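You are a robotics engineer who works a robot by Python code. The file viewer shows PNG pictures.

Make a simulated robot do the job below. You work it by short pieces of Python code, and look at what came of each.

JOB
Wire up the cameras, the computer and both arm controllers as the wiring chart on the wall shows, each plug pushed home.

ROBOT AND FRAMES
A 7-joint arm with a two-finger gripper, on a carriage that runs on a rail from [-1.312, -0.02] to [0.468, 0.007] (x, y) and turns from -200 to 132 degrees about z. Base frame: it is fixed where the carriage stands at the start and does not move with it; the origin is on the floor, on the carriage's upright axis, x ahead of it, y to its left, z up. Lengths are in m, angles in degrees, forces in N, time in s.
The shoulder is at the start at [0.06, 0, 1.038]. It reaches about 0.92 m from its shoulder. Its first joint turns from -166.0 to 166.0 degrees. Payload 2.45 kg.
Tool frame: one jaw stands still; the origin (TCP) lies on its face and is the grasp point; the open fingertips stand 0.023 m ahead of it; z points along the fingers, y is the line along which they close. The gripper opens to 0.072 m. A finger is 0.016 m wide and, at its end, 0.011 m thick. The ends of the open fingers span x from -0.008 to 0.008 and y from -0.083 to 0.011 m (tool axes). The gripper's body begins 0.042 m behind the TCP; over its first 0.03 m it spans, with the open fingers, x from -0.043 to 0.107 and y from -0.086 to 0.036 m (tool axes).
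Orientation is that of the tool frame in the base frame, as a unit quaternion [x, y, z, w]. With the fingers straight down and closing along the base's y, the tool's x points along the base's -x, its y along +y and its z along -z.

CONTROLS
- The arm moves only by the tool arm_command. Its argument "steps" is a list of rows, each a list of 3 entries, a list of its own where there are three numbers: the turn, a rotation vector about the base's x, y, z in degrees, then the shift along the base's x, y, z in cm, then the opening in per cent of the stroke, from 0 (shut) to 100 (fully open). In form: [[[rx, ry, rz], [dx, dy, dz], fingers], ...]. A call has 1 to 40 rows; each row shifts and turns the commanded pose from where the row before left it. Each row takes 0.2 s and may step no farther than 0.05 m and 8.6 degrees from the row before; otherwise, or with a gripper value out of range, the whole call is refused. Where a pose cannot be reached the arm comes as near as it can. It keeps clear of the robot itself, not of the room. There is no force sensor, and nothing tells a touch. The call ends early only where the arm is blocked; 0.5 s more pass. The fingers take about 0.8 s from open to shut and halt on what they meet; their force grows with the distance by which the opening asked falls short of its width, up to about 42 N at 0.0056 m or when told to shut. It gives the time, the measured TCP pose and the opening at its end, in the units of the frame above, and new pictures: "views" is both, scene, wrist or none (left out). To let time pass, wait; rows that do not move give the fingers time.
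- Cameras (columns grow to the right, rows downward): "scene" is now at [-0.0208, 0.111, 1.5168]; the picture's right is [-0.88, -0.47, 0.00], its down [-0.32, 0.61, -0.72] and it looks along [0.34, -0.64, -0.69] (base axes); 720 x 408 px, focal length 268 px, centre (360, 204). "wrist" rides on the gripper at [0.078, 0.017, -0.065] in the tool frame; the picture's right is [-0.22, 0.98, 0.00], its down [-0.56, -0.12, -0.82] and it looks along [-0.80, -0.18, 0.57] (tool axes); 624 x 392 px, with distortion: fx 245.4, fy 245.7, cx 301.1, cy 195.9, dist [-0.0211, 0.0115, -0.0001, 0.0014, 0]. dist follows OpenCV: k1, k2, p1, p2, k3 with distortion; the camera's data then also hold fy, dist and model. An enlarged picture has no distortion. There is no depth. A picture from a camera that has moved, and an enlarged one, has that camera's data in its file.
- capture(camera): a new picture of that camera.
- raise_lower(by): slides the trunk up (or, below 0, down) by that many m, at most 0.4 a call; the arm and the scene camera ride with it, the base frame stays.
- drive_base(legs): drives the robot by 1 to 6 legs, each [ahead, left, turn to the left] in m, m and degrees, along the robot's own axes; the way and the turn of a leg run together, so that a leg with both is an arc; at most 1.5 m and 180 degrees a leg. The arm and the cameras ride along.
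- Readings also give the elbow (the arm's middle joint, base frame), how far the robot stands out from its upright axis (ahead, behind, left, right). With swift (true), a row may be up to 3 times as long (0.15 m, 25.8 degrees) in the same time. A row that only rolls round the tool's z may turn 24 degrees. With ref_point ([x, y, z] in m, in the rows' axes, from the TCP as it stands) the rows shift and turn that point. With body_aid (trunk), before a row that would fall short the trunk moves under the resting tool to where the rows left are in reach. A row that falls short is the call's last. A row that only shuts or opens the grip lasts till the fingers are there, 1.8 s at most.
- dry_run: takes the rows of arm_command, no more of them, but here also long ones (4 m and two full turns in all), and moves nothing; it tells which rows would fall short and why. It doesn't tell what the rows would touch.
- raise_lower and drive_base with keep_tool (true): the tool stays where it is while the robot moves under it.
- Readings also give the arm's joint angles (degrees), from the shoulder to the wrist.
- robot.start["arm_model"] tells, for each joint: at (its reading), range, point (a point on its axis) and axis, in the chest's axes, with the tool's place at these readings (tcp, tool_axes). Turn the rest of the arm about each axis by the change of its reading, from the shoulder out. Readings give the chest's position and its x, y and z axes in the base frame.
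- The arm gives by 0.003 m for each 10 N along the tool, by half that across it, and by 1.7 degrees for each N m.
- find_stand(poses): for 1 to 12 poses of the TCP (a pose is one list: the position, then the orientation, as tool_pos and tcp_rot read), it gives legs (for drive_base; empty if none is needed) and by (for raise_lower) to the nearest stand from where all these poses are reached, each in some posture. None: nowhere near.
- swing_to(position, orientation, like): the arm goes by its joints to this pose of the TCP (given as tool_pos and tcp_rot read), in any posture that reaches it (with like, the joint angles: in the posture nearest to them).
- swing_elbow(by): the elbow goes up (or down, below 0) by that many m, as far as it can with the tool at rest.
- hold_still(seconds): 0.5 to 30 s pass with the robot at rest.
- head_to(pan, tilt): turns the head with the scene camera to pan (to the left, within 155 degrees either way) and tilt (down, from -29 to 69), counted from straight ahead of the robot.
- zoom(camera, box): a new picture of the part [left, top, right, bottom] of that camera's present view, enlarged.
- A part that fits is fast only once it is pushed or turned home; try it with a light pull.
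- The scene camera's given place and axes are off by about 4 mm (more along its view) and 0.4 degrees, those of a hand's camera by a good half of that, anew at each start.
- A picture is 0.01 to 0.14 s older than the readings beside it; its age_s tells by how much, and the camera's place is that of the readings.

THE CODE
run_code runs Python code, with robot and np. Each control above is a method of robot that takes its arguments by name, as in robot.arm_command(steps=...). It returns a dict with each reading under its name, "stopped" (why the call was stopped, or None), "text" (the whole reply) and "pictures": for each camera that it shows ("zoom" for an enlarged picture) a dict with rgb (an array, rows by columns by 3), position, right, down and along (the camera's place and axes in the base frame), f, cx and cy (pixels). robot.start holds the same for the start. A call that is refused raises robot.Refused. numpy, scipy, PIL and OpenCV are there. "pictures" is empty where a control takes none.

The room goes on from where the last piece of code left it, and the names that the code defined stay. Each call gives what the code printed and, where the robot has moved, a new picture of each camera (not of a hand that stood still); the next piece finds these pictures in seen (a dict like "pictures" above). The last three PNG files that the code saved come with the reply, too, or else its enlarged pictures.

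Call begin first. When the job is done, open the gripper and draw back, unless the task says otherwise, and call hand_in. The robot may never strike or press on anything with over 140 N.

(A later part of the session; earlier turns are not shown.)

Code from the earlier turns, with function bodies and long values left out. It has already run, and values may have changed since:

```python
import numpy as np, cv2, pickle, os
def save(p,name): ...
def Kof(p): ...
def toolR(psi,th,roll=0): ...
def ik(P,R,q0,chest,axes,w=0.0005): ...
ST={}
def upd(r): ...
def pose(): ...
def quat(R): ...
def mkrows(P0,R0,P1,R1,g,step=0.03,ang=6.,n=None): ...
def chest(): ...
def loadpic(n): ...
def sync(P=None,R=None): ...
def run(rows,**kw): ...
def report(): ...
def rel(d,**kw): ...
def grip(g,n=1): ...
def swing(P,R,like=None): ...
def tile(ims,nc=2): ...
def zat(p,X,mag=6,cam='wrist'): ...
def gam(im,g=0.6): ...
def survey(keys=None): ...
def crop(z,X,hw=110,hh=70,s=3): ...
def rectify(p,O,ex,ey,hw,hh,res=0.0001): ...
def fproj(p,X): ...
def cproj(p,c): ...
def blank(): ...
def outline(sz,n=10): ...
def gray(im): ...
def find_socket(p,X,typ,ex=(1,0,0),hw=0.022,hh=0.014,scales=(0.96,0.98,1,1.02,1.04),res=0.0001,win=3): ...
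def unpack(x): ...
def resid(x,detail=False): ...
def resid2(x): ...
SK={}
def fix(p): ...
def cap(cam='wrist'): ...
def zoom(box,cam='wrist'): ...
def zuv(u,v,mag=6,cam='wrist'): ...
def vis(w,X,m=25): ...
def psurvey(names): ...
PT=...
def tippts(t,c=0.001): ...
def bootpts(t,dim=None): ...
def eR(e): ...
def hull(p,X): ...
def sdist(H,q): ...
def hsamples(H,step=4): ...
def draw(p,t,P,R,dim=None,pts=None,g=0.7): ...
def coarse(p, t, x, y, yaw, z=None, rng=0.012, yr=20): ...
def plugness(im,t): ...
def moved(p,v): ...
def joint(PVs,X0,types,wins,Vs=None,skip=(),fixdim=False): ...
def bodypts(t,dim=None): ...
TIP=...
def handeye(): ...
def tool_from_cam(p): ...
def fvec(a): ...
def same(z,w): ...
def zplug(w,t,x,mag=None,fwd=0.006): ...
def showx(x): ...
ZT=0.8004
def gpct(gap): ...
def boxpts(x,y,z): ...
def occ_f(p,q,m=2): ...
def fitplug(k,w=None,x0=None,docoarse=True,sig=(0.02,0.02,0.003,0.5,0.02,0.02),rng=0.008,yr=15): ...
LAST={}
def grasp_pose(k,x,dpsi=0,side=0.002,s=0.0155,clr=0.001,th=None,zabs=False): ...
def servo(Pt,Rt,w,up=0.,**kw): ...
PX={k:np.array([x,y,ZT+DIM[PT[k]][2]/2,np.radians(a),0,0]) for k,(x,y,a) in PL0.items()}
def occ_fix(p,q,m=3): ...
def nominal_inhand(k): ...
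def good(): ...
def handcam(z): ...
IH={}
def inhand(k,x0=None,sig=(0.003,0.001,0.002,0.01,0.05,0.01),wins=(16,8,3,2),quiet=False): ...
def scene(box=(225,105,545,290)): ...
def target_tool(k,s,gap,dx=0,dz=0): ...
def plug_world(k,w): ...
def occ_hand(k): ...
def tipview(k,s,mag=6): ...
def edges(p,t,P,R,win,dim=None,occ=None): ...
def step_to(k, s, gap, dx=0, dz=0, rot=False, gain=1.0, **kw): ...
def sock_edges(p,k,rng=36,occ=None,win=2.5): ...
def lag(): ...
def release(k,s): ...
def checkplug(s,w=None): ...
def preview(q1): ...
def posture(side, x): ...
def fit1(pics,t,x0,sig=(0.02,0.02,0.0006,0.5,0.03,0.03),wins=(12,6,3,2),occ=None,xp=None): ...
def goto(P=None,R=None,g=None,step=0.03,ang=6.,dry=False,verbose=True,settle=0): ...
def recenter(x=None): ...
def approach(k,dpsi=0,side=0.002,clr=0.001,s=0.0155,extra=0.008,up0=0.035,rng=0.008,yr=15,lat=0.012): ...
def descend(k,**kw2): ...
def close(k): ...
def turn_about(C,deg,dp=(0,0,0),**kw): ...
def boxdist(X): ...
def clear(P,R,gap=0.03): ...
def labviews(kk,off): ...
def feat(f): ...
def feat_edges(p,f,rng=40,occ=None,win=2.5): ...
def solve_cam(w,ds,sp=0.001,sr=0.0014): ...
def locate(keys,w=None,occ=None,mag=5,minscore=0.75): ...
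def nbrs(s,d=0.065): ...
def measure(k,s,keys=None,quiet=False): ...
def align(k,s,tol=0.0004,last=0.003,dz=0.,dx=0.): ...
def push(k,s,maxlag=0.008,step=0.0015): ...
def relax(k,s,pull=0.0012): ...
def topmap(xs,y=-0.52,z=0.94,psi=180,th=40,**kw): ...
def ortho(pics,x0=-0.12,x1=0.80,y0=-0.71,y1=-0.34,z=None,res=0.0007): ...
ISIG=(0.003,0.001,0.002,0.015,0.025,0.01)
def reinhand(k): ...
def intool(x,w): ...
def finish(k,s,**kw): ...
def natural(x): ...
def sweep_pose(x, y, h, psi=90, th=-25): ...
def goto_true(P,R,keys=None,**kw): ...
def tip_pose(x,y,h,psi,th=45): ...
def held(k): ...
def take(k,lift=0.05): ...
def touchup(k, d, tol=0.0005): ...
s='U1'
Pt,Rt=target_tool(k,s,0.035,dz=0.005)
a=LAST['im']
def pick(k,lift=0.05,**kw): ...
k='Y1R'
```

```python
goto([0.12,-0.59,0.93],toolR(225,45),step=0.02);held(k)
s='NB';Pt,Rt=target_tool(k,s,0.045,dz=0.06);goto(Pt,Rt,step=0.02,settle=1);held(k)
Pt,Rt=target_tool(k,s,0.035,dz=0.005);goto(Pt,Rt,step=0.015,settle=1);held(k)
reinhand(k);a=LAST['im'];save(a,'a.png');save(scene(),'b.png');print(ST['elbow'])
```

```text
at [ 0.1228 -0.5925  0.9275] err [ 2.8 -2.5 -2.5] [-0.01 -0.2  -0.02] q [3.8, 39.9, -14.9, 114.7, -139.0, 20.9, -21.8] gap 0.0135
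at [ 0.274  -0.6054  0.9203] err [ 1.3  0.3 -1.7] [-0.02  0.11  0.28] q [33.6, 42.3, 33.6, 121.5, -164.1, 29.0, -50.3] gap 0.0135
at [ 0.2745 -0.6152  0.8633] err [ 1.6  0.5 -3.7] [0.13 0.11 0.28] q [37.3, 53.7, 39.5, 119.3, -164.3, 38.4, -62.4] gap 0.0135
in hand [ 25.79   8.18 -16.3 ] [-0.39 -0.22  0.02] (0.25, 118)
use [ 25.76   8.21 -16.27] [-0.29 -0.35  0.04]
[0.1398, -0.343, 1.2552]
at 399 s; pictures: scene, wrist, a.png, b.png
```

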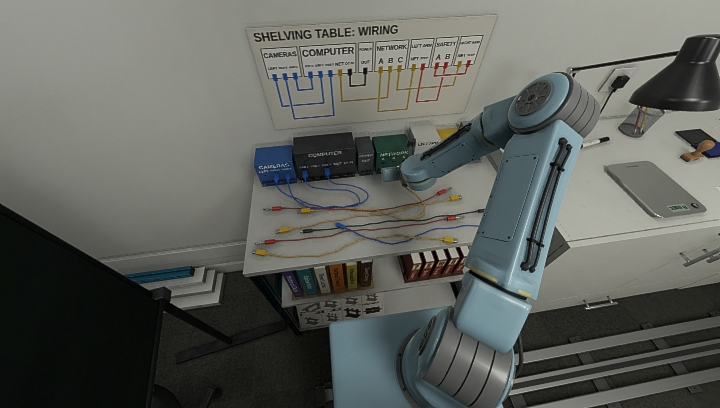

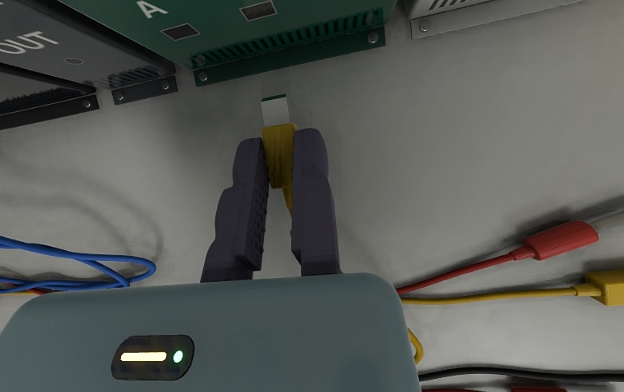

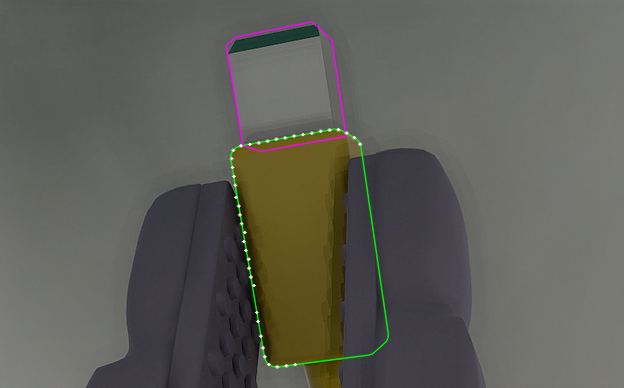

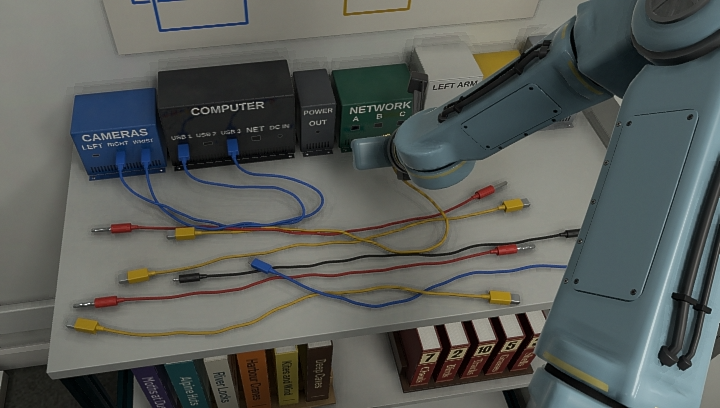

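```python
r=upd(robot.swing_elbow(by=-0.03));report();print(ST['elbow'])
o=align(k,s,tol=0.0005)
if abs(o[0])<0.0007 and abs(o[2])<0.0007: finish(k,s)
else: save(tipview(k,s),'a.png')
```

```text
at [ 0.2745 -0.6152  0.8637] err [ 1.6  0.5 -3.3] [0.13 0.11 0.28] q [43.4, 58.6, 48.9, 119.3, -158.1, 43.3, -76.9] gap 0.0135
[0.1061, -0.3352, 1.2282]
tip [-1.54 36.26  1.52] ang [ 0.   0.3 -0.1] lag [-1.6  1.2 -3.3] sNB,sNA,lNA e0.26 sdz0.15
tip [-0.37 19.82 -0.42] ang [ 0.1  0.4 -0.1] lag [-2.   0.9 -3.4] sNB,lNB,sNC,lNC,sNA,lNA e0.22 sdz0.07
tip [0.08 7.2  0.36] ang [-0.2 -0.6  0.1] lag [-1.8  0.3 -3.5] sNB,lNB,sNC,lNC,sNA,lNA e0.27 sdz0.07
tip [-0.36  3.95  0.16] ang [-0.3 -0.5  0. ] lag [-2.1  0.2 -3.3] lNB,sNC,lNC,sNA,lNA e0.21 sdz0.07
tip [-0.07 -0.33  0.08] ang [-0.2 -0.6  0. ] lag [-2.  -0.4 -3.3] lNB,sNC,lNC,sNA,lNA e0.20 sdz0.07
tip [-0.31 -1.29  0.11] ang [-0.2 -0.5  0.1] lag [-2.3  0.1 -3.3] lNB,sNC,lNC,sNA,lNA e0.21 sdz0.08
tip [-0.41 -2.18  0.01] ang [-0.2 -0.6  0.1] lag [-2.4  0.7 -3.4] lNB,sNC,lNC,sNA,lNA e0.26 sdz0.08
tip [-0.17 -3.24  0.04] ang [-0.1 -0.5  0. ] lag [-2.   1.2 -3.2] sNC,lNC,sNA,lNA e0.26 sdz0.09
tip [-0.02 -7.02  0.03] ang [-0.2 -0.4  0.1] lag [-1.9  1.4 -3.1] sNC,lNC,sNA,lNA e0.28 sdz0.10
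tip [-0.05 -7.7  -0.01] ang [-0.2 -0.3  0.1] lag [-2.1  3.2 -3. ] sNC,lNC,sNA,lNA e0.19 sdz0.10
tip [-0.   -9.   -0.01] ang [-0.2 -0.1  0.1] lag [-2.1  4.1 -2.8] sNC,lNC,sNA,lNA e0.21 sdz0.11
tip [  0.25 -11.34   0.05] ang [-0.3 -0.4  0. ] lag [-1.8  3.6 -2.7] sNC,lNC,sNA,lNA e0.27 sdz0.11
tip [  0.28 -12.09   0.03] ang [-0.3 -0.2  0.1] lag [-1.9  4.3 -2.6] sNC,lNC,sNA,lNA e0.30 sdz0.11
tip [  0.29 -13.39   0.  ] ang [-0.2 -0.1  0. ] lag [-2.1  4.5 -2.5] sNC,lNC,sNA,lNA e0.27 sdz0.12
tip [  0.3  -13.44  -0.01] ang [-0.2 -0.1  0. ] lag [-2.2  5.9 -2.4] sNC,lNC,sNA,lNA e0.26 sdz0.12
home
tip [  0.28 -13.41   0.05] ang [-0.3 -0.6 -0. ] lag [-2.  -0.8 -3.6] sNC,lNC,sNA,lNA e0.24 sdz0.11
holds a light pull
NB Y1R shoulder x,gap,z [ 0.27 -0.32  0.02] [-0.1 -0.  -0.3] (0.15, 187) 5
at 413 s; pictures: scene, wrist, a.png
```

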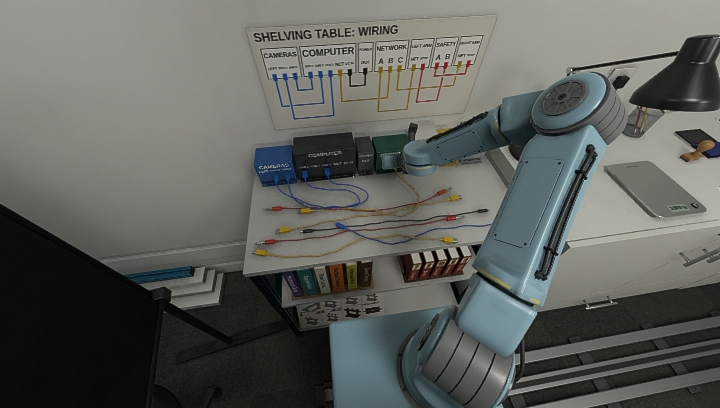

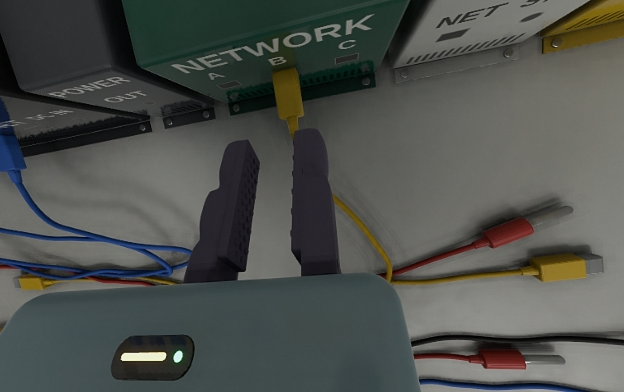

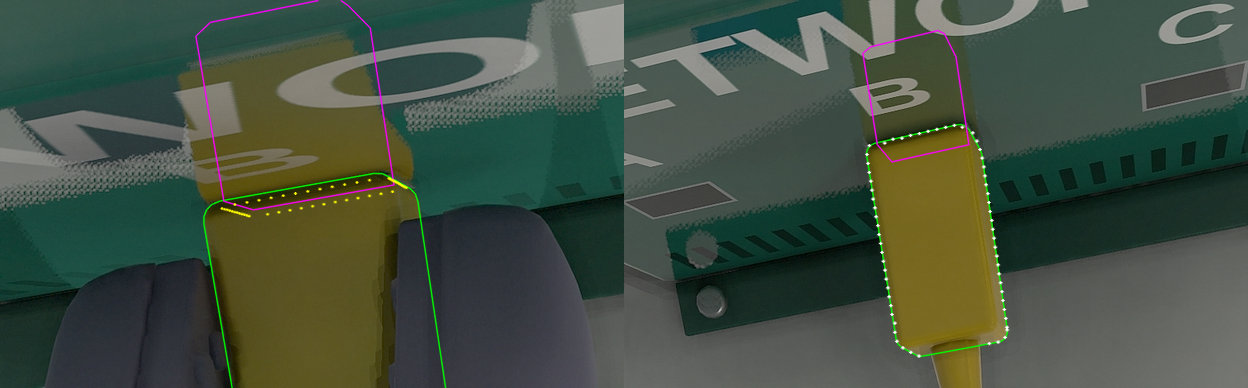

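```python
rel([0,0.03,0.06],verbose=False);recenter();posture('R',0.25)
ps=[];zz=[]
for x in (0.16,0.28,0.40,0.52,0.64):
    ps+=topmap([x],z=0.94,y=-0.50,th=40)
    if x>0.2: zz.append(zat(ps[-1],[x-0.08,-0.535,ZT],3))
save(ortho(ps),'a.png');save(gam(tile(zz),0.7),'b.png')
```

```text
elbow [0.2138, -0.2782, 1.3567] [32.4, 34.2, 31.4, 122.9, -163.9, 22.7, -43.2]
at [ 0.2501 -0.4615  1.0575] err [ 0.1 -1.5 -2.5] [-0.04 -0.2   0.25] q [15.7, 18.1, 22.8, 119.1, -69.3, 70.9, -71.6] gap 0.0196
at 425 s; pictures: scene, wrist, a.png, b.png
```

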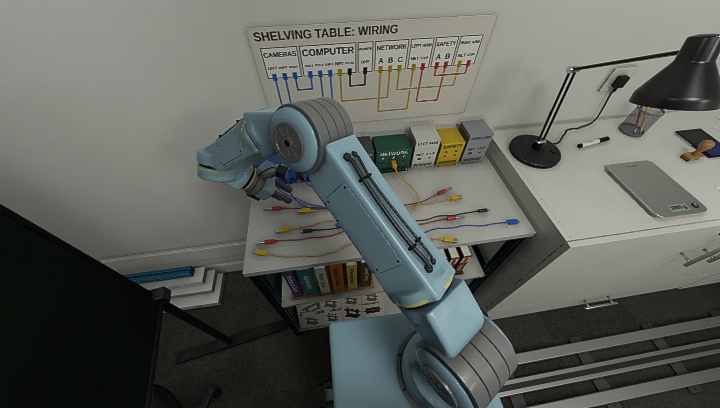

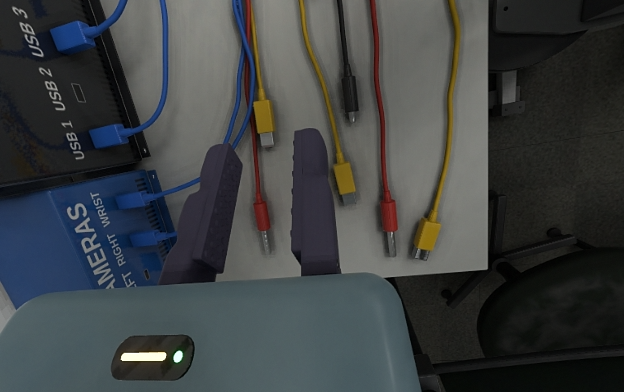

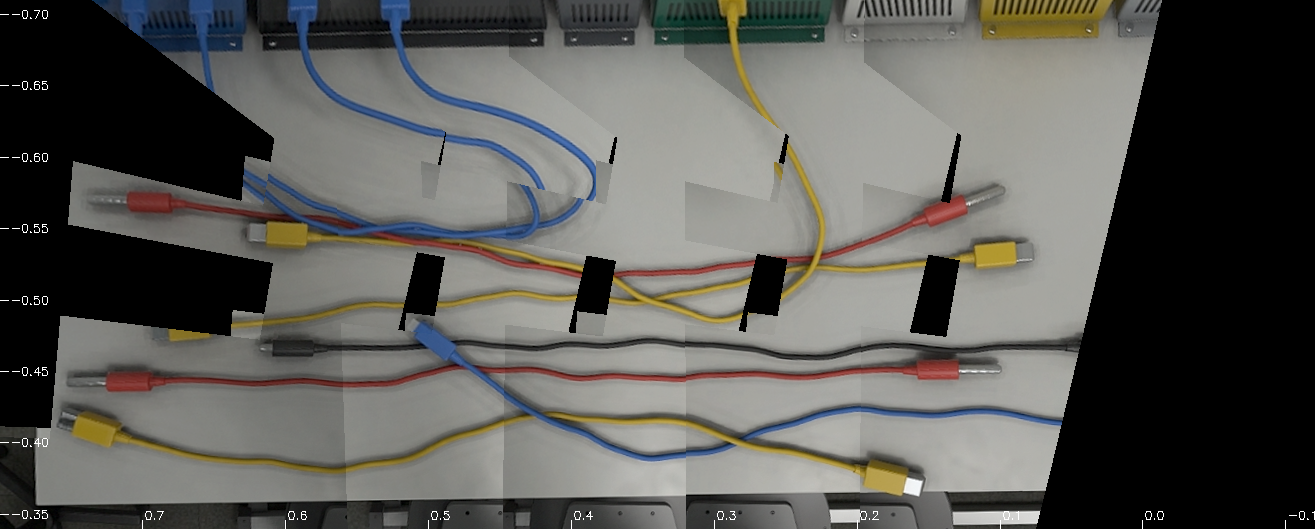

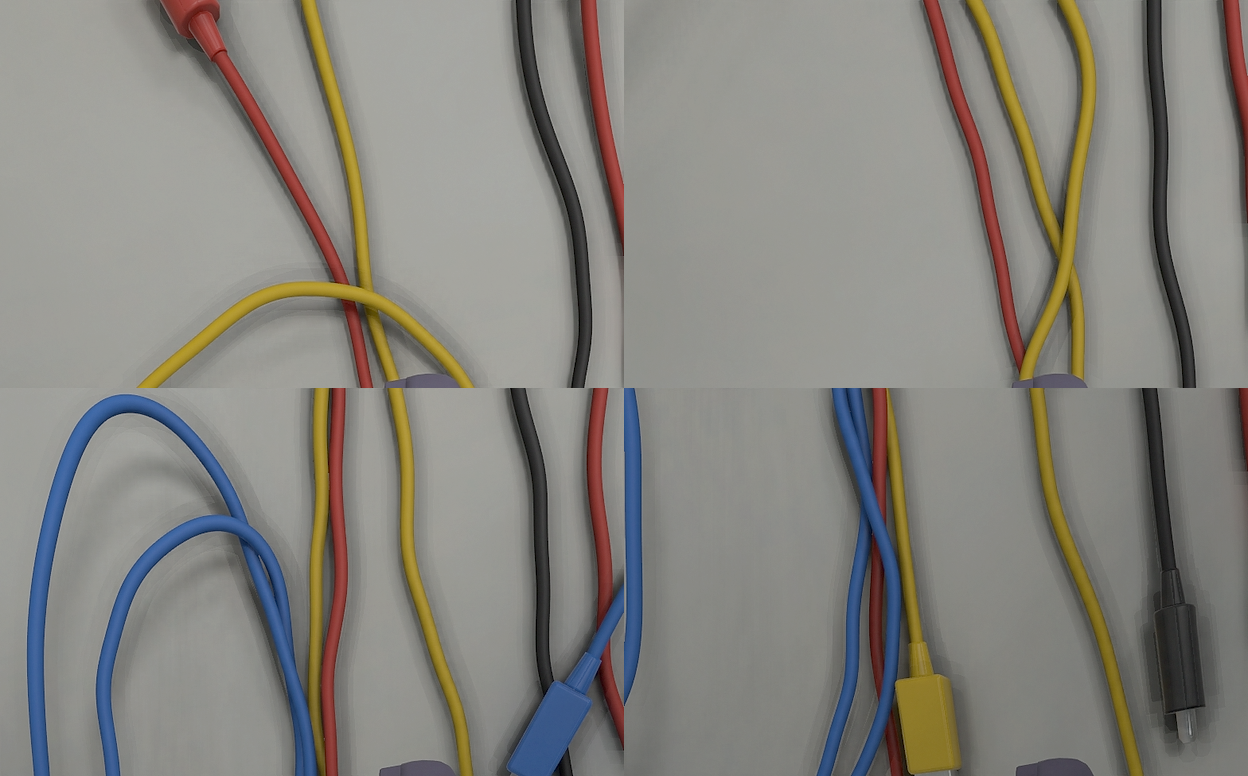

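```python
posture('L',0.55)
k='R1L';PX[k]=np.array([0.7065,-0.568,0.8074,np.radians(-3),0,0])
print(clear(*grasp_pose(k,PX[k]),gap=0.022))
approach(k,clr=0.001,s=0.015,extra=0.006);a=LAST['im']
d=descend(k);touchup(k,d);save(tile([a,LAST['im']]),'a.png')
```

```text
swing [ -8.  19.  10. 117.  33.  51.  59.] [ 0.3614 -0.5252  1.0172] [ 0.6656 -0.2184  1.4114]
at [ 0.5498 -0.4602  1.0597] err [-0.2 -0.2 -0.3] [0.  0.2 0. ] q [-8.6, 18.6, 8.8, 116.4, 32.5, 51.9, 59.2] gap 0.0285
{'body': 73, 'flange': 67, 'wrist': 42, 'cam': 73, 'fing': 95}
at [ 0.6731 -0.586   0.8574] err [ 1.3  1.2 -0.6] [0.06 0.08 0.17] q [-11.6, 56.8, 16.6, 91.2, 54.9, 35.6, 46.3] gap 0.0335
[ 0.7083 -0.5638  0.8093] [-2.2  0.2 -5.7] (0.12, 201)
[ 0.7074 -0.5657  0.8089] [-2.  -0.2 -1.4] (0.21, 103)
left to go (fwd,left,up) mm [-0.   0.4  0.3] [ 0.7072 -0.5655  0.8089] [-2.5 -0.2 -8.3] (0.1, 128) tcp z 0.8242 0.8228
at 435 s; pictures: scene, wrist, a.png
```

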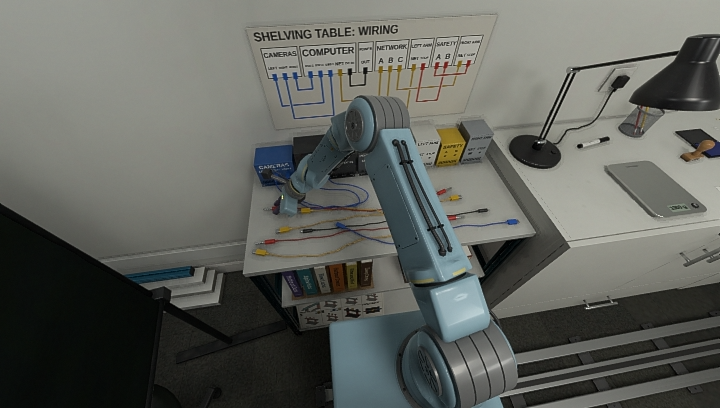

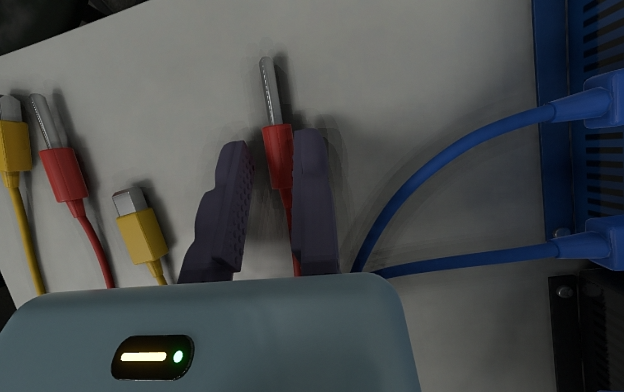

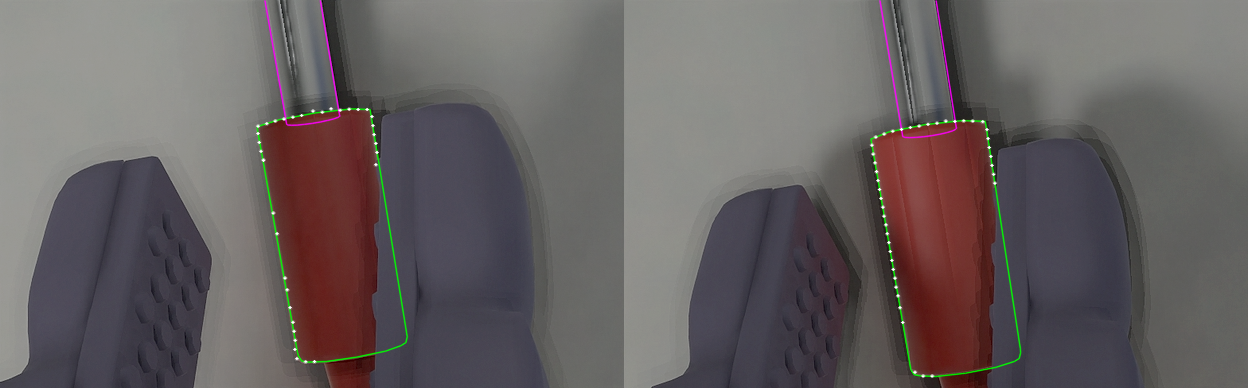

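```python
def fullview(k,g=0.7):
    t=PT[k];x=IH[k];w=handcam(cap());uv=fproj(w,np.r_[bodypts(t),tippts(t)]@eR(x[3:]).T+x[:3]);c=(uv.min(0)+uv.max(0))/2;hh=(uv.max(0)-uv.min(0))[1]/2+5
    z=handcam(zoom([c[0]-hh*624/392,c[1]-hh,c[0]+hh*624/392,c[1]+hh]));return z
def tipzoom(k):
    t=PT[k];x=IH[k];w=handcam(cap());c=fproj(w,x[:3]+eR(x[3:])[:,0]*(TIP[t][0]-0.008))[0]
    return handcam(zuv(c[0],c[1],6))
a=take(k,0.02);x=IH[k]
z=tipzoom(k)
save(tile([a,LAST['im'],draw(z,'j',x[:3],eR(x[3:])),gam(z,0.7)]),'a.png')
```

```text
gap 0.0125
before grip [ 25.63   9.33 -15.3 ]
in hand [ 25.49   7.64 -15.57] [ 0.06 -0.46 -9.29] (0.14, 120)
in hand [ 25.47   7.6  -15.71] [-0.06 -0.14 -9.18] (0.24, 120)
in hand [ 25.57   7.8  -16.33] [-0.06 -0.32 -8.52] (0.21, 112)
at 439 s; pictures: scene, wrist, a.png
```

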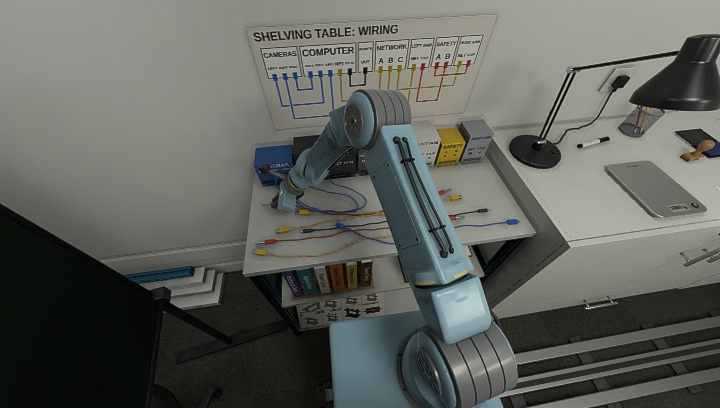

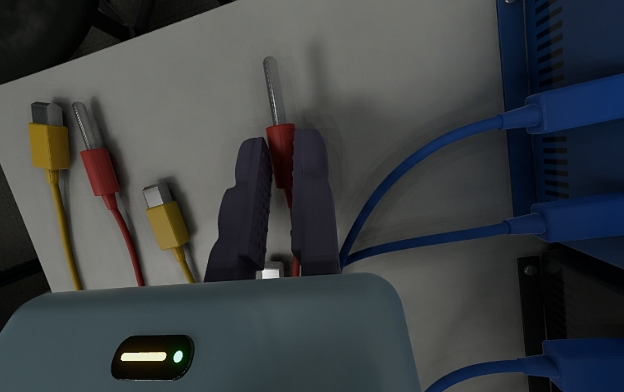

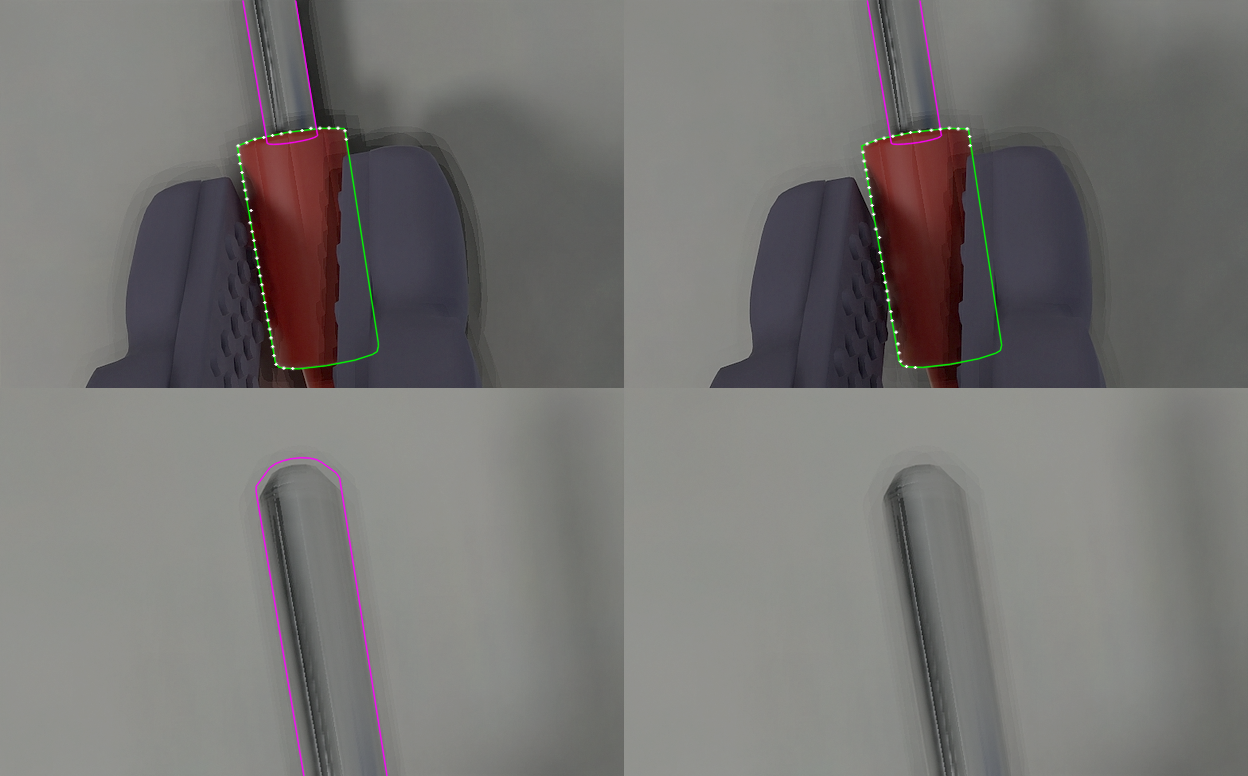

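```python
_tp=tippts
def tippts(t,c=None): return _tp(t,(0.0018 if t=='j' else 0.0014 if t in 'dn' else 0.001) if c is None else c)
IH[k]=np.array([0.0255,0.00765,-0.0158,np.radians(-0.2),np.radians(-0.25),np.radians(-9)]);LAST['ihs']=[IH[k].copy(),IH[k].copy()]
goto([0.675,-0.53,0.875],toolR(5,45),step=0.012);goto([0.64,-0.45,0.89],toolR(10,45),step=0.015,settle=1);held(k)
a=scene()
goto([0.52,-0.45,0.97],toolR(-30,45),step=0.02,settle=1);held(k)
save(a,'a.png');save(scene(),'b.png')
```

```text
at [ 0.6745 -0.53    0.8758] err [-0.5  0.   0.8] [0.11 0.04 0.13] q [-9.9, 52.5, 20.6, 99.6, 52.3, 35.6, 42.2] gap 0.0125
at [ 0.6391 -0.4511  0.8911] err [-0.9 -1.1  1.1] [-0.05 -0.1   0.04] q [-2.7, 46.7, 27.9, 116.3, 59.5, 30.6, 30.1] gap 0.0125
at [ 0.5191 -0.4518  0.9712] err [-0.9 -1.8  1.2] [0.16 0.1  0.34] q [9.6, 26.3, 27.0, 137.0, 113.1, 27.6, 7.8] gap 0.0125
at 445 s; pictures: scene, wrist, a.png, b.png
```

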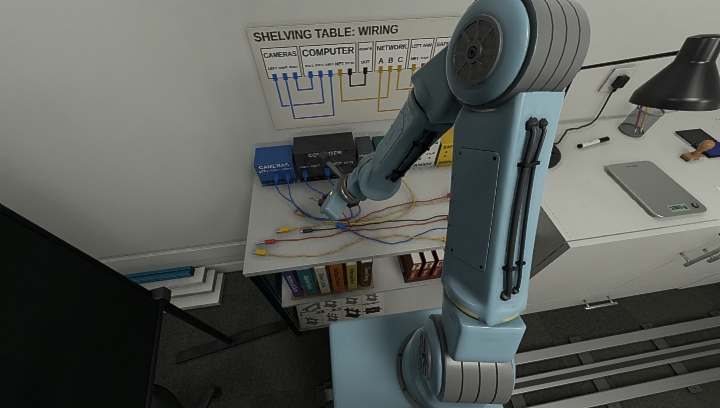

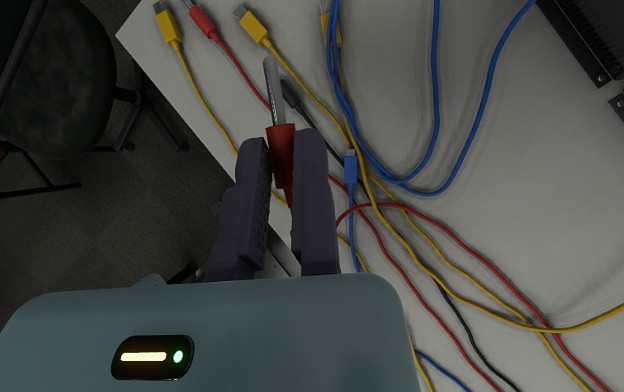

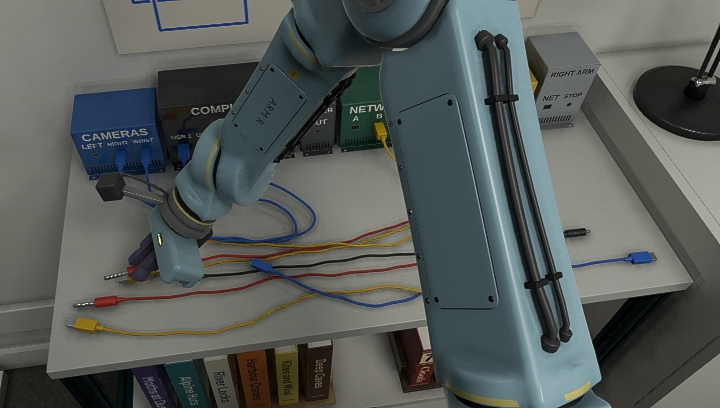

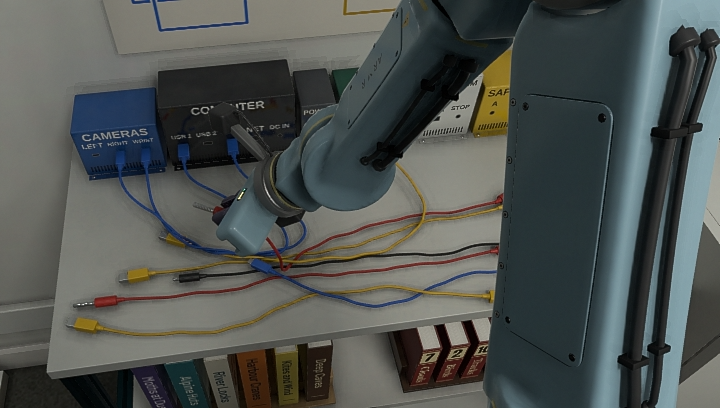

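```python
s='LS'
goto([0.38,-0.53,0.98],toolR(-65,45),step=0.02);held(k)
Pt,Rt=target_tool(k,s,0.04,dz=0.09);goto([0.26,-0.57,0.97],Rt,step=0.02,settle=1);held(k);a=scene()
goto(Pt,Rt,step=0.02,settle=1);held(k)
save(a,'a.png');save(scene(),'b.png');print(ST['elbow'])
```

```text
at [ 0.3796 -0.5304  0.9795] err [-0.4 -0.4 -0.5] [ 0.3   0.02 -0.14] q [10.9, 24.4, 11.7, 133.4, 134.8, 26.5, 7.6] gap 0.0125
at [ 0.2599 -0.5695  0.9696] err [-0.1  0.5 -0.4] [ 0.21 -0.05  0.18] q [9.0, 28.0, -2.4, 127.3, 146.4, 24.8, 11.2] gap 0.0125
at [ 0.1393 -0.5948  0.9509] err [ 0.   0.9 -0.5] [ 0.11 -0.09  0.29] q [32.2, 36.1, 9.2, 115.3, 123.0, 21.0, 21.9] gap 0.0125
[0.1957, -0.283, 1.3442]
at 451 s; pictures: scene, wrist, a.png, b.png
```

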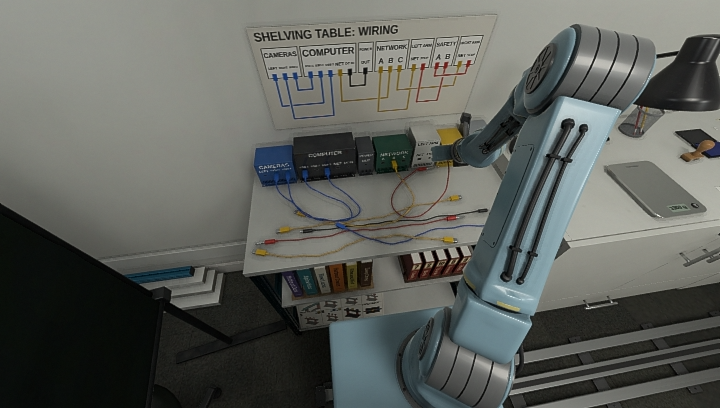

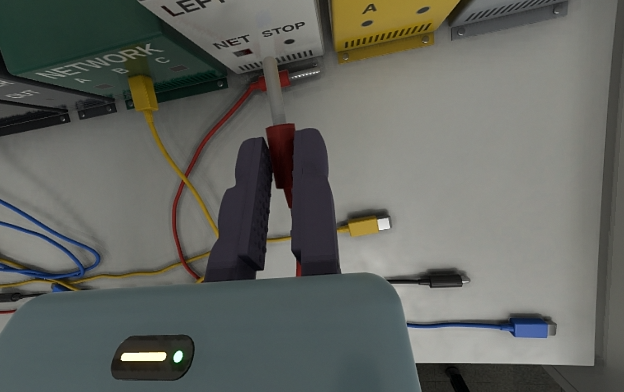

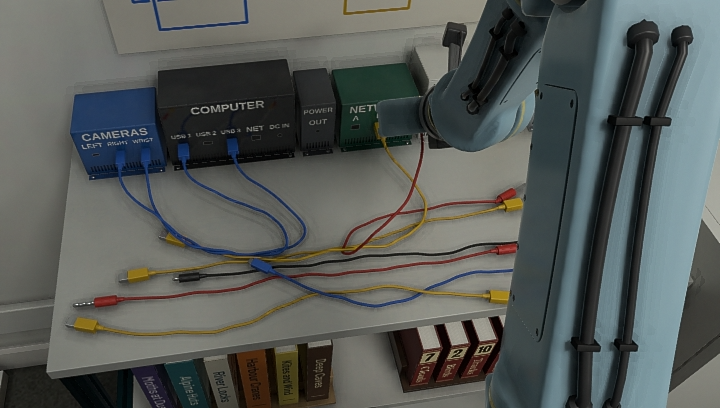

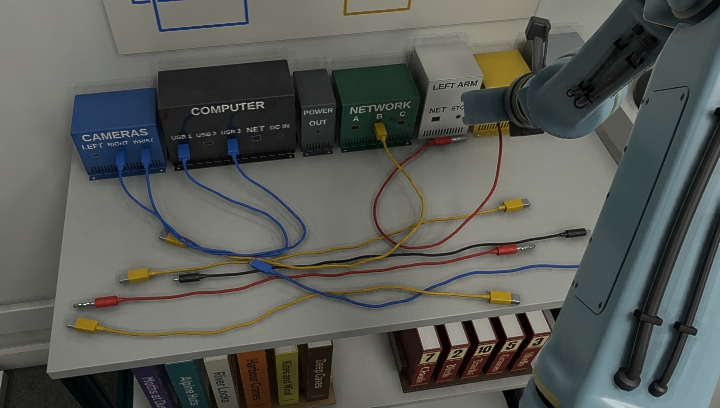

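```python
s='RS';Pt,Rt=target_tool(k,s,0.05,dz=0.09);print(Pt,clear(Pt,Rt,0.013),clear(*target_tool(k,s,-0.03),0.02))
goto([0.04,-0.57,0.95],Rt,step=0.015,settle=1);held(k);a=cap()
goto([Pt[0],-0.56,0.95],Rt,step=0.015,settle=1);held(k);print(ST['elbow'])
save(a,'a.png');save(scene(),'b.png')
```

```text
[-0.0526 -0.5883  0.9514] {'body': 67, 'flange': 95, 'wrist': 126, 'cam': 138, 'fing': 57} {'body': 11, 'flange': 15, 'wrist': 40, 'cam': 20, 'fing': 3}
at [ 0.0381 -0.5713  0.9499] err [-1.9 -1.3 -0.1] [ 0.11 -0.09  0.29] q [53.0, 40.5, 21.9, 108.8, 94.8, 16.4, 39.2] gap 0.0125
at [-0.0518 -0.5611  0.951 ] err [ 0.8 -1.1  1. ] [ 0.11 -0.18  0.5 ] q [54.8, 44.2, 14.0, 97.2, 64.7, 27.3, 60.4] gap 0.0125
[0.0863, -0.2425, 1.2992]
at 456 s; pictures: scene, wrist, a.png, b.png
```

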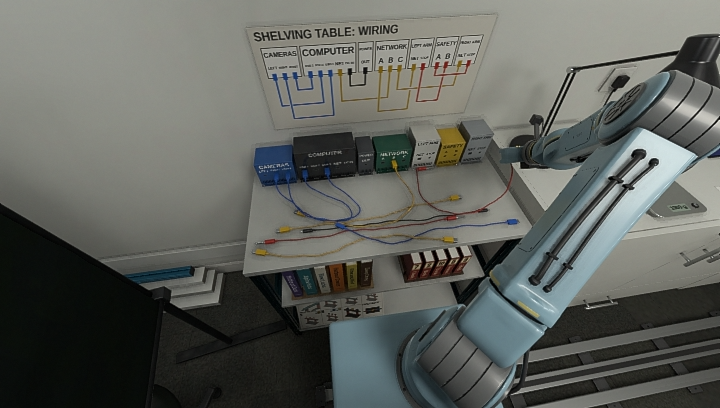

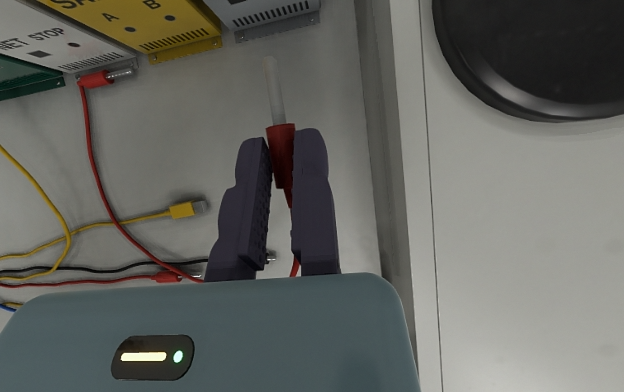

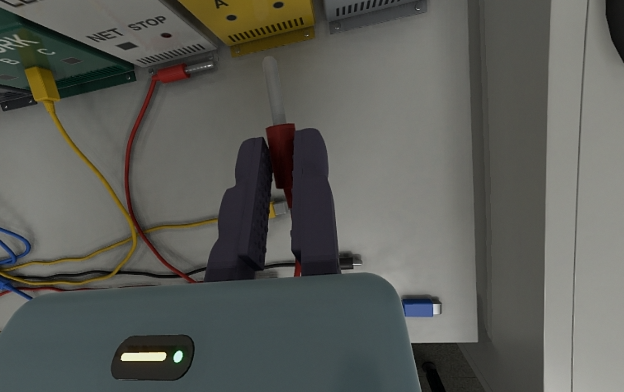

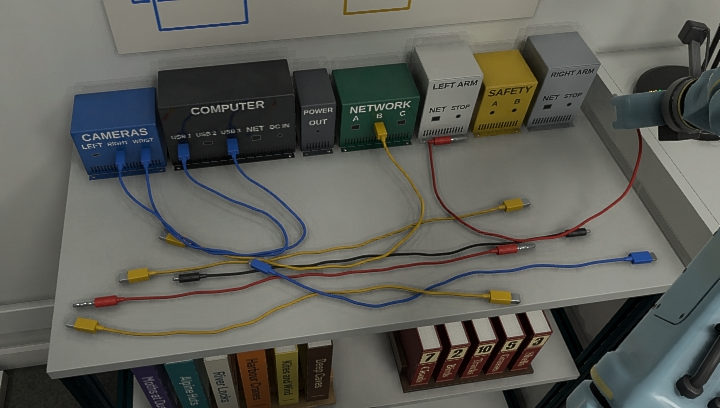

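```python
a=zuv(105,85,5);b=zoom([405,150,445,190],'scene');save(gam(tile([a,b]),0.7),'a.png')
```

```text
at 456 s; pictures: a.png
```

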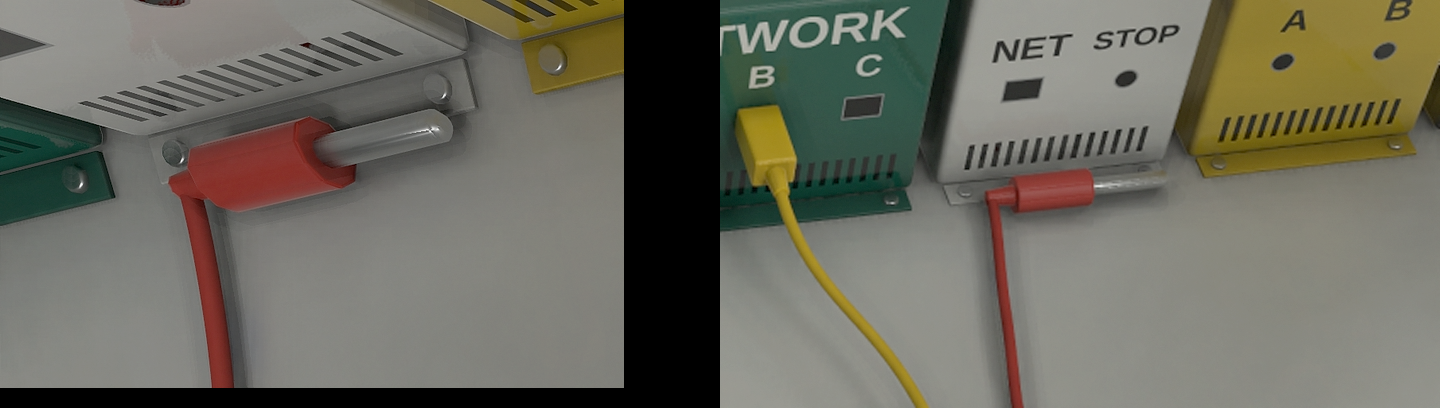

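```python
Pt,Rt=target_tool(k,s,0.025,dz=0.04);goto(Pt,Rt,step=0.015,settle=1);held(k)
Pt,Rt=target_tool(k,s,0.022,dz=0.003);goto(Pt,Rt,step=0.012,settle=1);held(k)
x0=IH[k].copy();inhand(k,x0,sig=ISIG,wins=(6,3,2.5,2));a=LAST['im'];IH[k]=x0
z=tipzoom(k);b=draw(z,'j',x0[:3],eR(x0[3:]))
align(k,s)
w=LAST['w'];P,R=plug_world(k,w);z=same(zat(w,SK[s],6),w);im=draw(z,'j',P,R,g=0.6)
save(tile([a,b,im]),'a.png')
```

```text
at [-0.0514 -0.6134  0.9028] err [ 0.9 -0.1  1.4] [ 0.11 -0.09  0.29] q [50.0, 52.8, 13.3, 88.4, 66.3, 24.5, 62.0] gap 0.0125
at [-0.052  -0.6158  0.8654] err [0.3 0.5 1. ] [ 0.11 -0.09  0.29] q [51.6, 57.4, 16.4, 87.3, 70.8, 21.2, 56.3] gap 0.0125
in hand [ 25.58   7.74 -16.13] [ 0.12 -0.39 -9.29] (0.42, 114)
tip [-2.49 24.39  2.76] ang [ 0.2  0.2 -8.9] lag [-2.8  2.3 -0.1] sRN,lRN e0.16 sdz0.37
tip [ 0.22 20.19 -0.2 ] ang [-0.2 -0.2 -9. ] lag [-2.3  2.5 -0.4] sRS,sRN,lRN e0.28 sdz0.18
tip [ 0.08  7.32 -0.16] ang [-0.2 -0.2 -9. ] lag [-2.1  2.  -0.8] sRS,lRS,sRN,lRN e0.24 sdz0.14
tip [-0.35  4.13  0.43] ang [-0.2 -0.1 -9.1] lag [-2.4  2.  -0.3] sRS,lRS,sRN,lRN e0.19 sdz0.14
tip [-0.5   3.13  0.42] ang [-0.2 -0.2 -9. ] lag [-2.8  2.2 -0. ] lRS,sRN,lRN e0.17 sdz0.16
tip [0.32 1.97 0.51] ang [-0.2 -0.2 -9. ] lag [-2.3  1.7  0.4] lRS,sRN,lRN e0.17 sdz0.16
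tip [ 0.42  2.01 -0.88] ang [-0.2 -0.2 -9. ] lag [-2.   1.7 -0.7] sRS,lRS,sRN,lRN e0.21 sdz0.14
tip [-0.9   2.2   0.29] ang [-0.2 -0.2 -9. ] lag [-3.   1.9 -0.2] lRS,sRN,lRN e0.16 sdz0.17
tip [0.41 3.03 0.43] ang [-0.2 -0.2 -9.1] lag [-2.3  2.9  0.2] lRS,sRN,lRN e0.16 sdz0.16
tip [0.2  1.91 0.24] ang [-0.2 -0.2 -9. ] lag [-2.3  2.8  0.3] lRS,sRN,lRN e0.19 sdz0.16
at 465 s; pictures: scene, wrist, a.png
```

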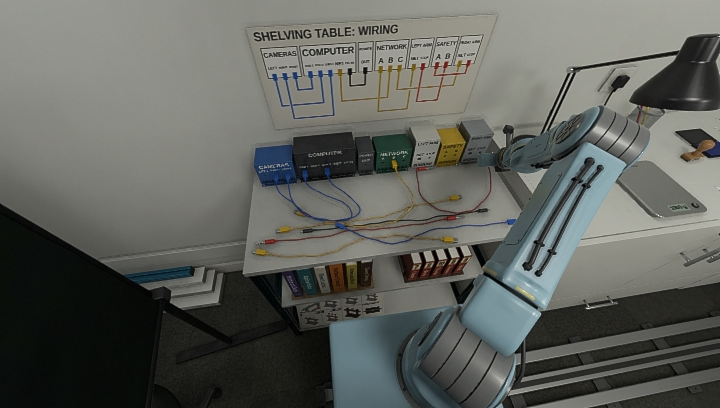

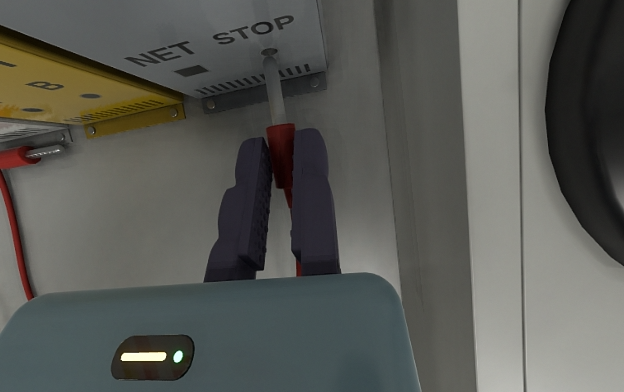

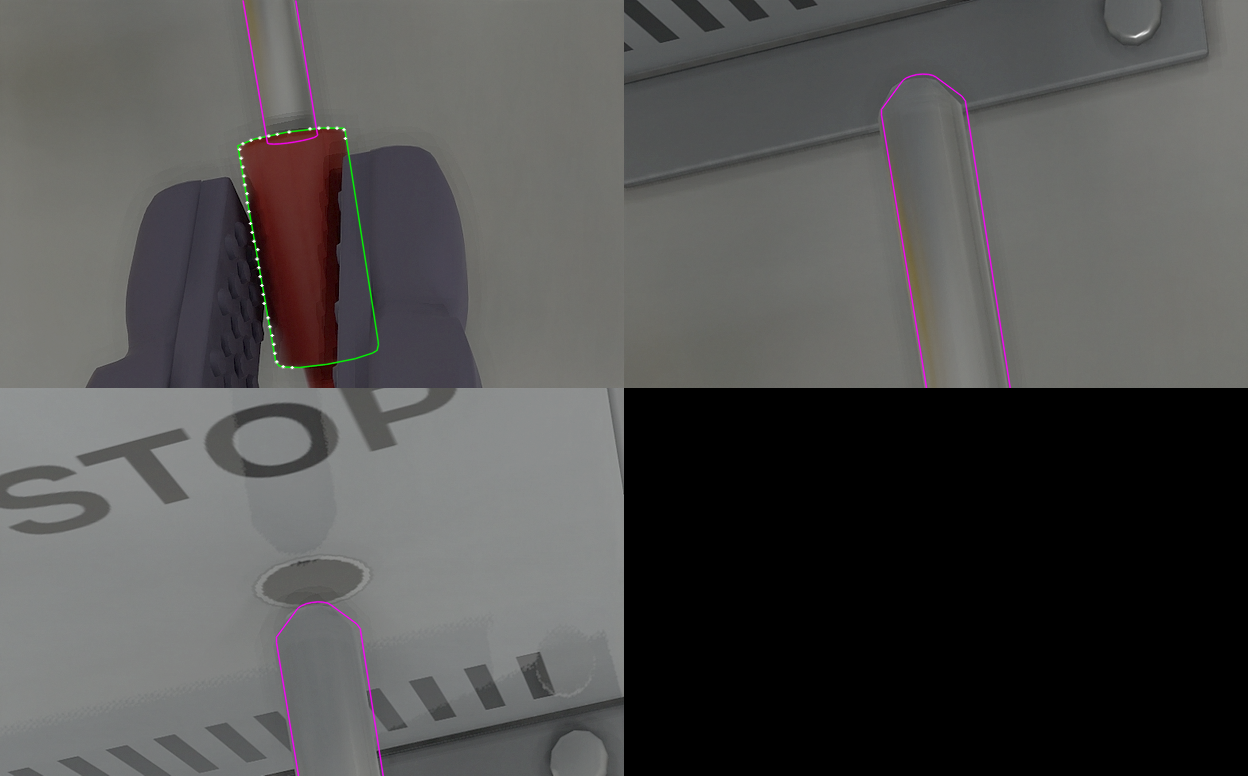

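```python
finish(k,s)
```

```text
tip [-0.04 -0.16 -0.8 ] ang [-0.2 -0.2 -9. ] lag [-2.4  2.3 -0.7] lRS,sRN,lRN e0.15 sdz0.17
tip [ 0.42 -2.09 -1.21] ang [-0.2 -0.3 -9. ] lag [-2.   1.9 -1.1] lRS,sRN,lRN e0.20 sdz0.17
tip [ 0.18 -2.88 -0.66] ang [-0.2 -0.2 -9.1] lag [-2.3  2.5  0.1] lRS,sRN,lRN e0.15 sdz0.17
tip [-0.17 -4.79 -0.18] ang [-0.3 -0.3 -9. ] lag [-2.6  2.2  0.6] lRS,sRN,lRN e0.17 sdz0.17
tip [-0.23 -8.87 -0.51] ang [ 0.  -0.1 -8.8] lag [-2.9  2.   0.2] lRS,sRN,lRN e0.19 sdz0.20
tip [ -0.27 -11.19  -0.28] ang [ 0.1 -0.  -8.8] lag [-2.6  3.6  0.4] lRS,sRN,lRN e0.18 sdz0.20
tip [ -0.28 -16.48  -0.2 ] ang [ 0.   0.1 -8.9] lag [-2.4  2.3  0.6] lRS,sRN,lRN e0.17 sdz0.23
tip [ -0.29 -18.43  -0.11] ang [ 0.   0.1 -8.8] lag [-2.3  4.4  0.5] lRS,sRN,lRN e0.20 sdz0.24
tip [ -0.47 -19.91  -0.11] ang [ 0.2  0.2 -8.8] lag [-2.7  6.8  0.7] lRS,sRN,lRN e0.28 sdz0.25
tip [ -0.29 -24.45  -0.67] ang [ 0.2  0.3 -8.7] lag [-2.3  6.3  0.4] lRS,sRN,lRN e0.21 sdz0.28
tip [ -0.17 -27.19  -0.79] ang [ 0.1  0.4 -8.7] lag [-2.1  5.9  0.6] lRS,sRN,lRN e0.25 sdz0.31
tip [ -0.25 -28.04  -0.56] ang [ 0.2  0.3 -8.8] lag [-2.4  6.6  0.9] lRS,sRN,lRN e0.24 sdz0.32
tip [ -0.19 -29.77  -0.74] ang [ 0.1  0.4 -8.8] lag [-2.2  6.3  0.9] lRS,sRN,lRN e0.17 sdz0.34
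tip [ -0.31 -30.3   -0.51] ang [ 0.1  0.5 -8.8] lag [-2.3  7.3  1.3] lRS,sRN,lRN e0.17 sdz0.36
tip [ -0.26 -30.36  -0.67] ang [ 0.2  0.6 -8.8] lag [-2.4  8.7  1.1] lRS,sRN,lRN e0.18 sdz0.36
home
tip [ -0.26 -30.34  -0.62] ang [-0.1  0.4 -8.9] lag [-2.   1.8  0.1] lRS,sRN,lRN e0.14 sdz0.35
holds a light pull
RS R1L shoulder x,gap,z [ 0.09 -0.25 -0.06] [-0.2 -0.3 -8.9] (0.2, 200) 5
at 478 s; pictures: scene, wrist, a.png
```

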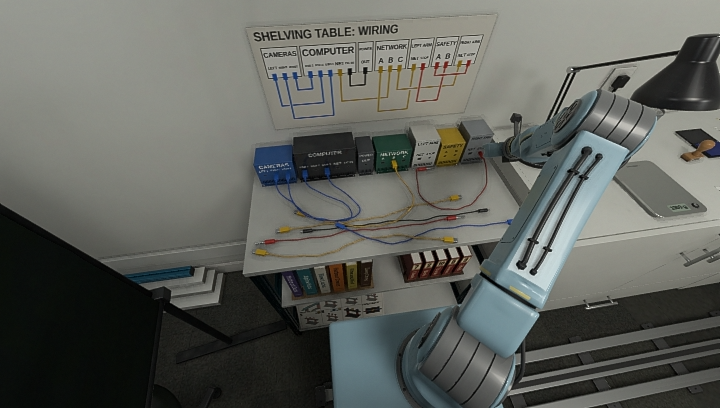

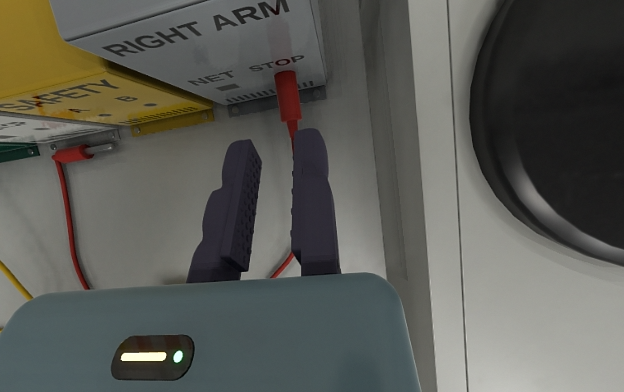

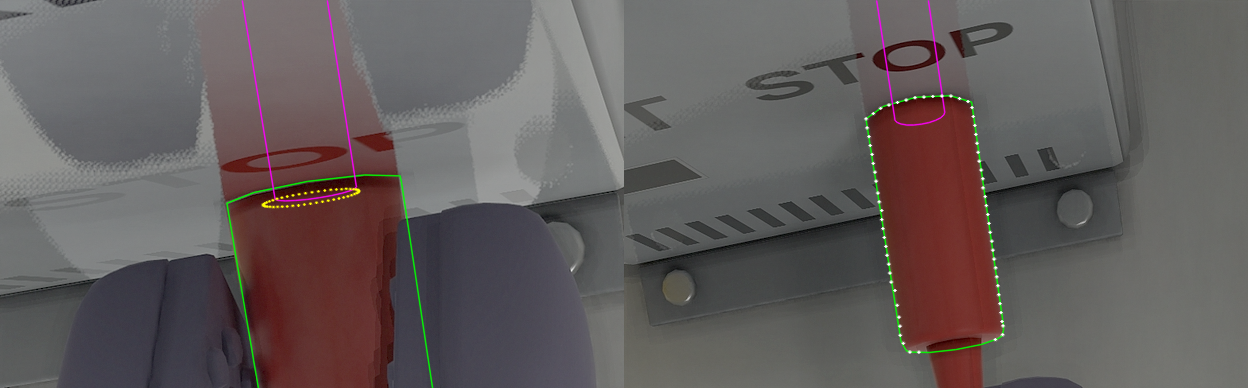

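```python
rel([0.05,0.03,0.08],verbose=False);posture('R',0.2)
ps=[]
for x in (0.06,0.16,0.28,0.40,0.52,0.64): ps+=topmap([x],z=0.98,y=-0.53 if int(x*100)%8 else -0.48,th=45)
ps+=topmap([0.68],z=0.98,y=-0.55,th=50)
save(ortho(ps),'a.png');save(gam(zat(ps[-1],[0.56,-0.51,ZT],2.5),0.7),'b.png')
```

```text
swing [  7.  17.   4. 119. -64.  62. -77.] [ 0.1395 -0.546   1.0023] [ 0.3626 -0.0889  1.444 ]
at [ 0.1991 -0.4591  1.0615] err [-0.9  0.9  1.5] [0.07 0.17 0.22] q [7.9, 16.8, 4.8, 119.3, -64.8, 61.9, -77.4] gap 0.0184
at 497 s; pictures: scene, wrist, a.png, b.png
```

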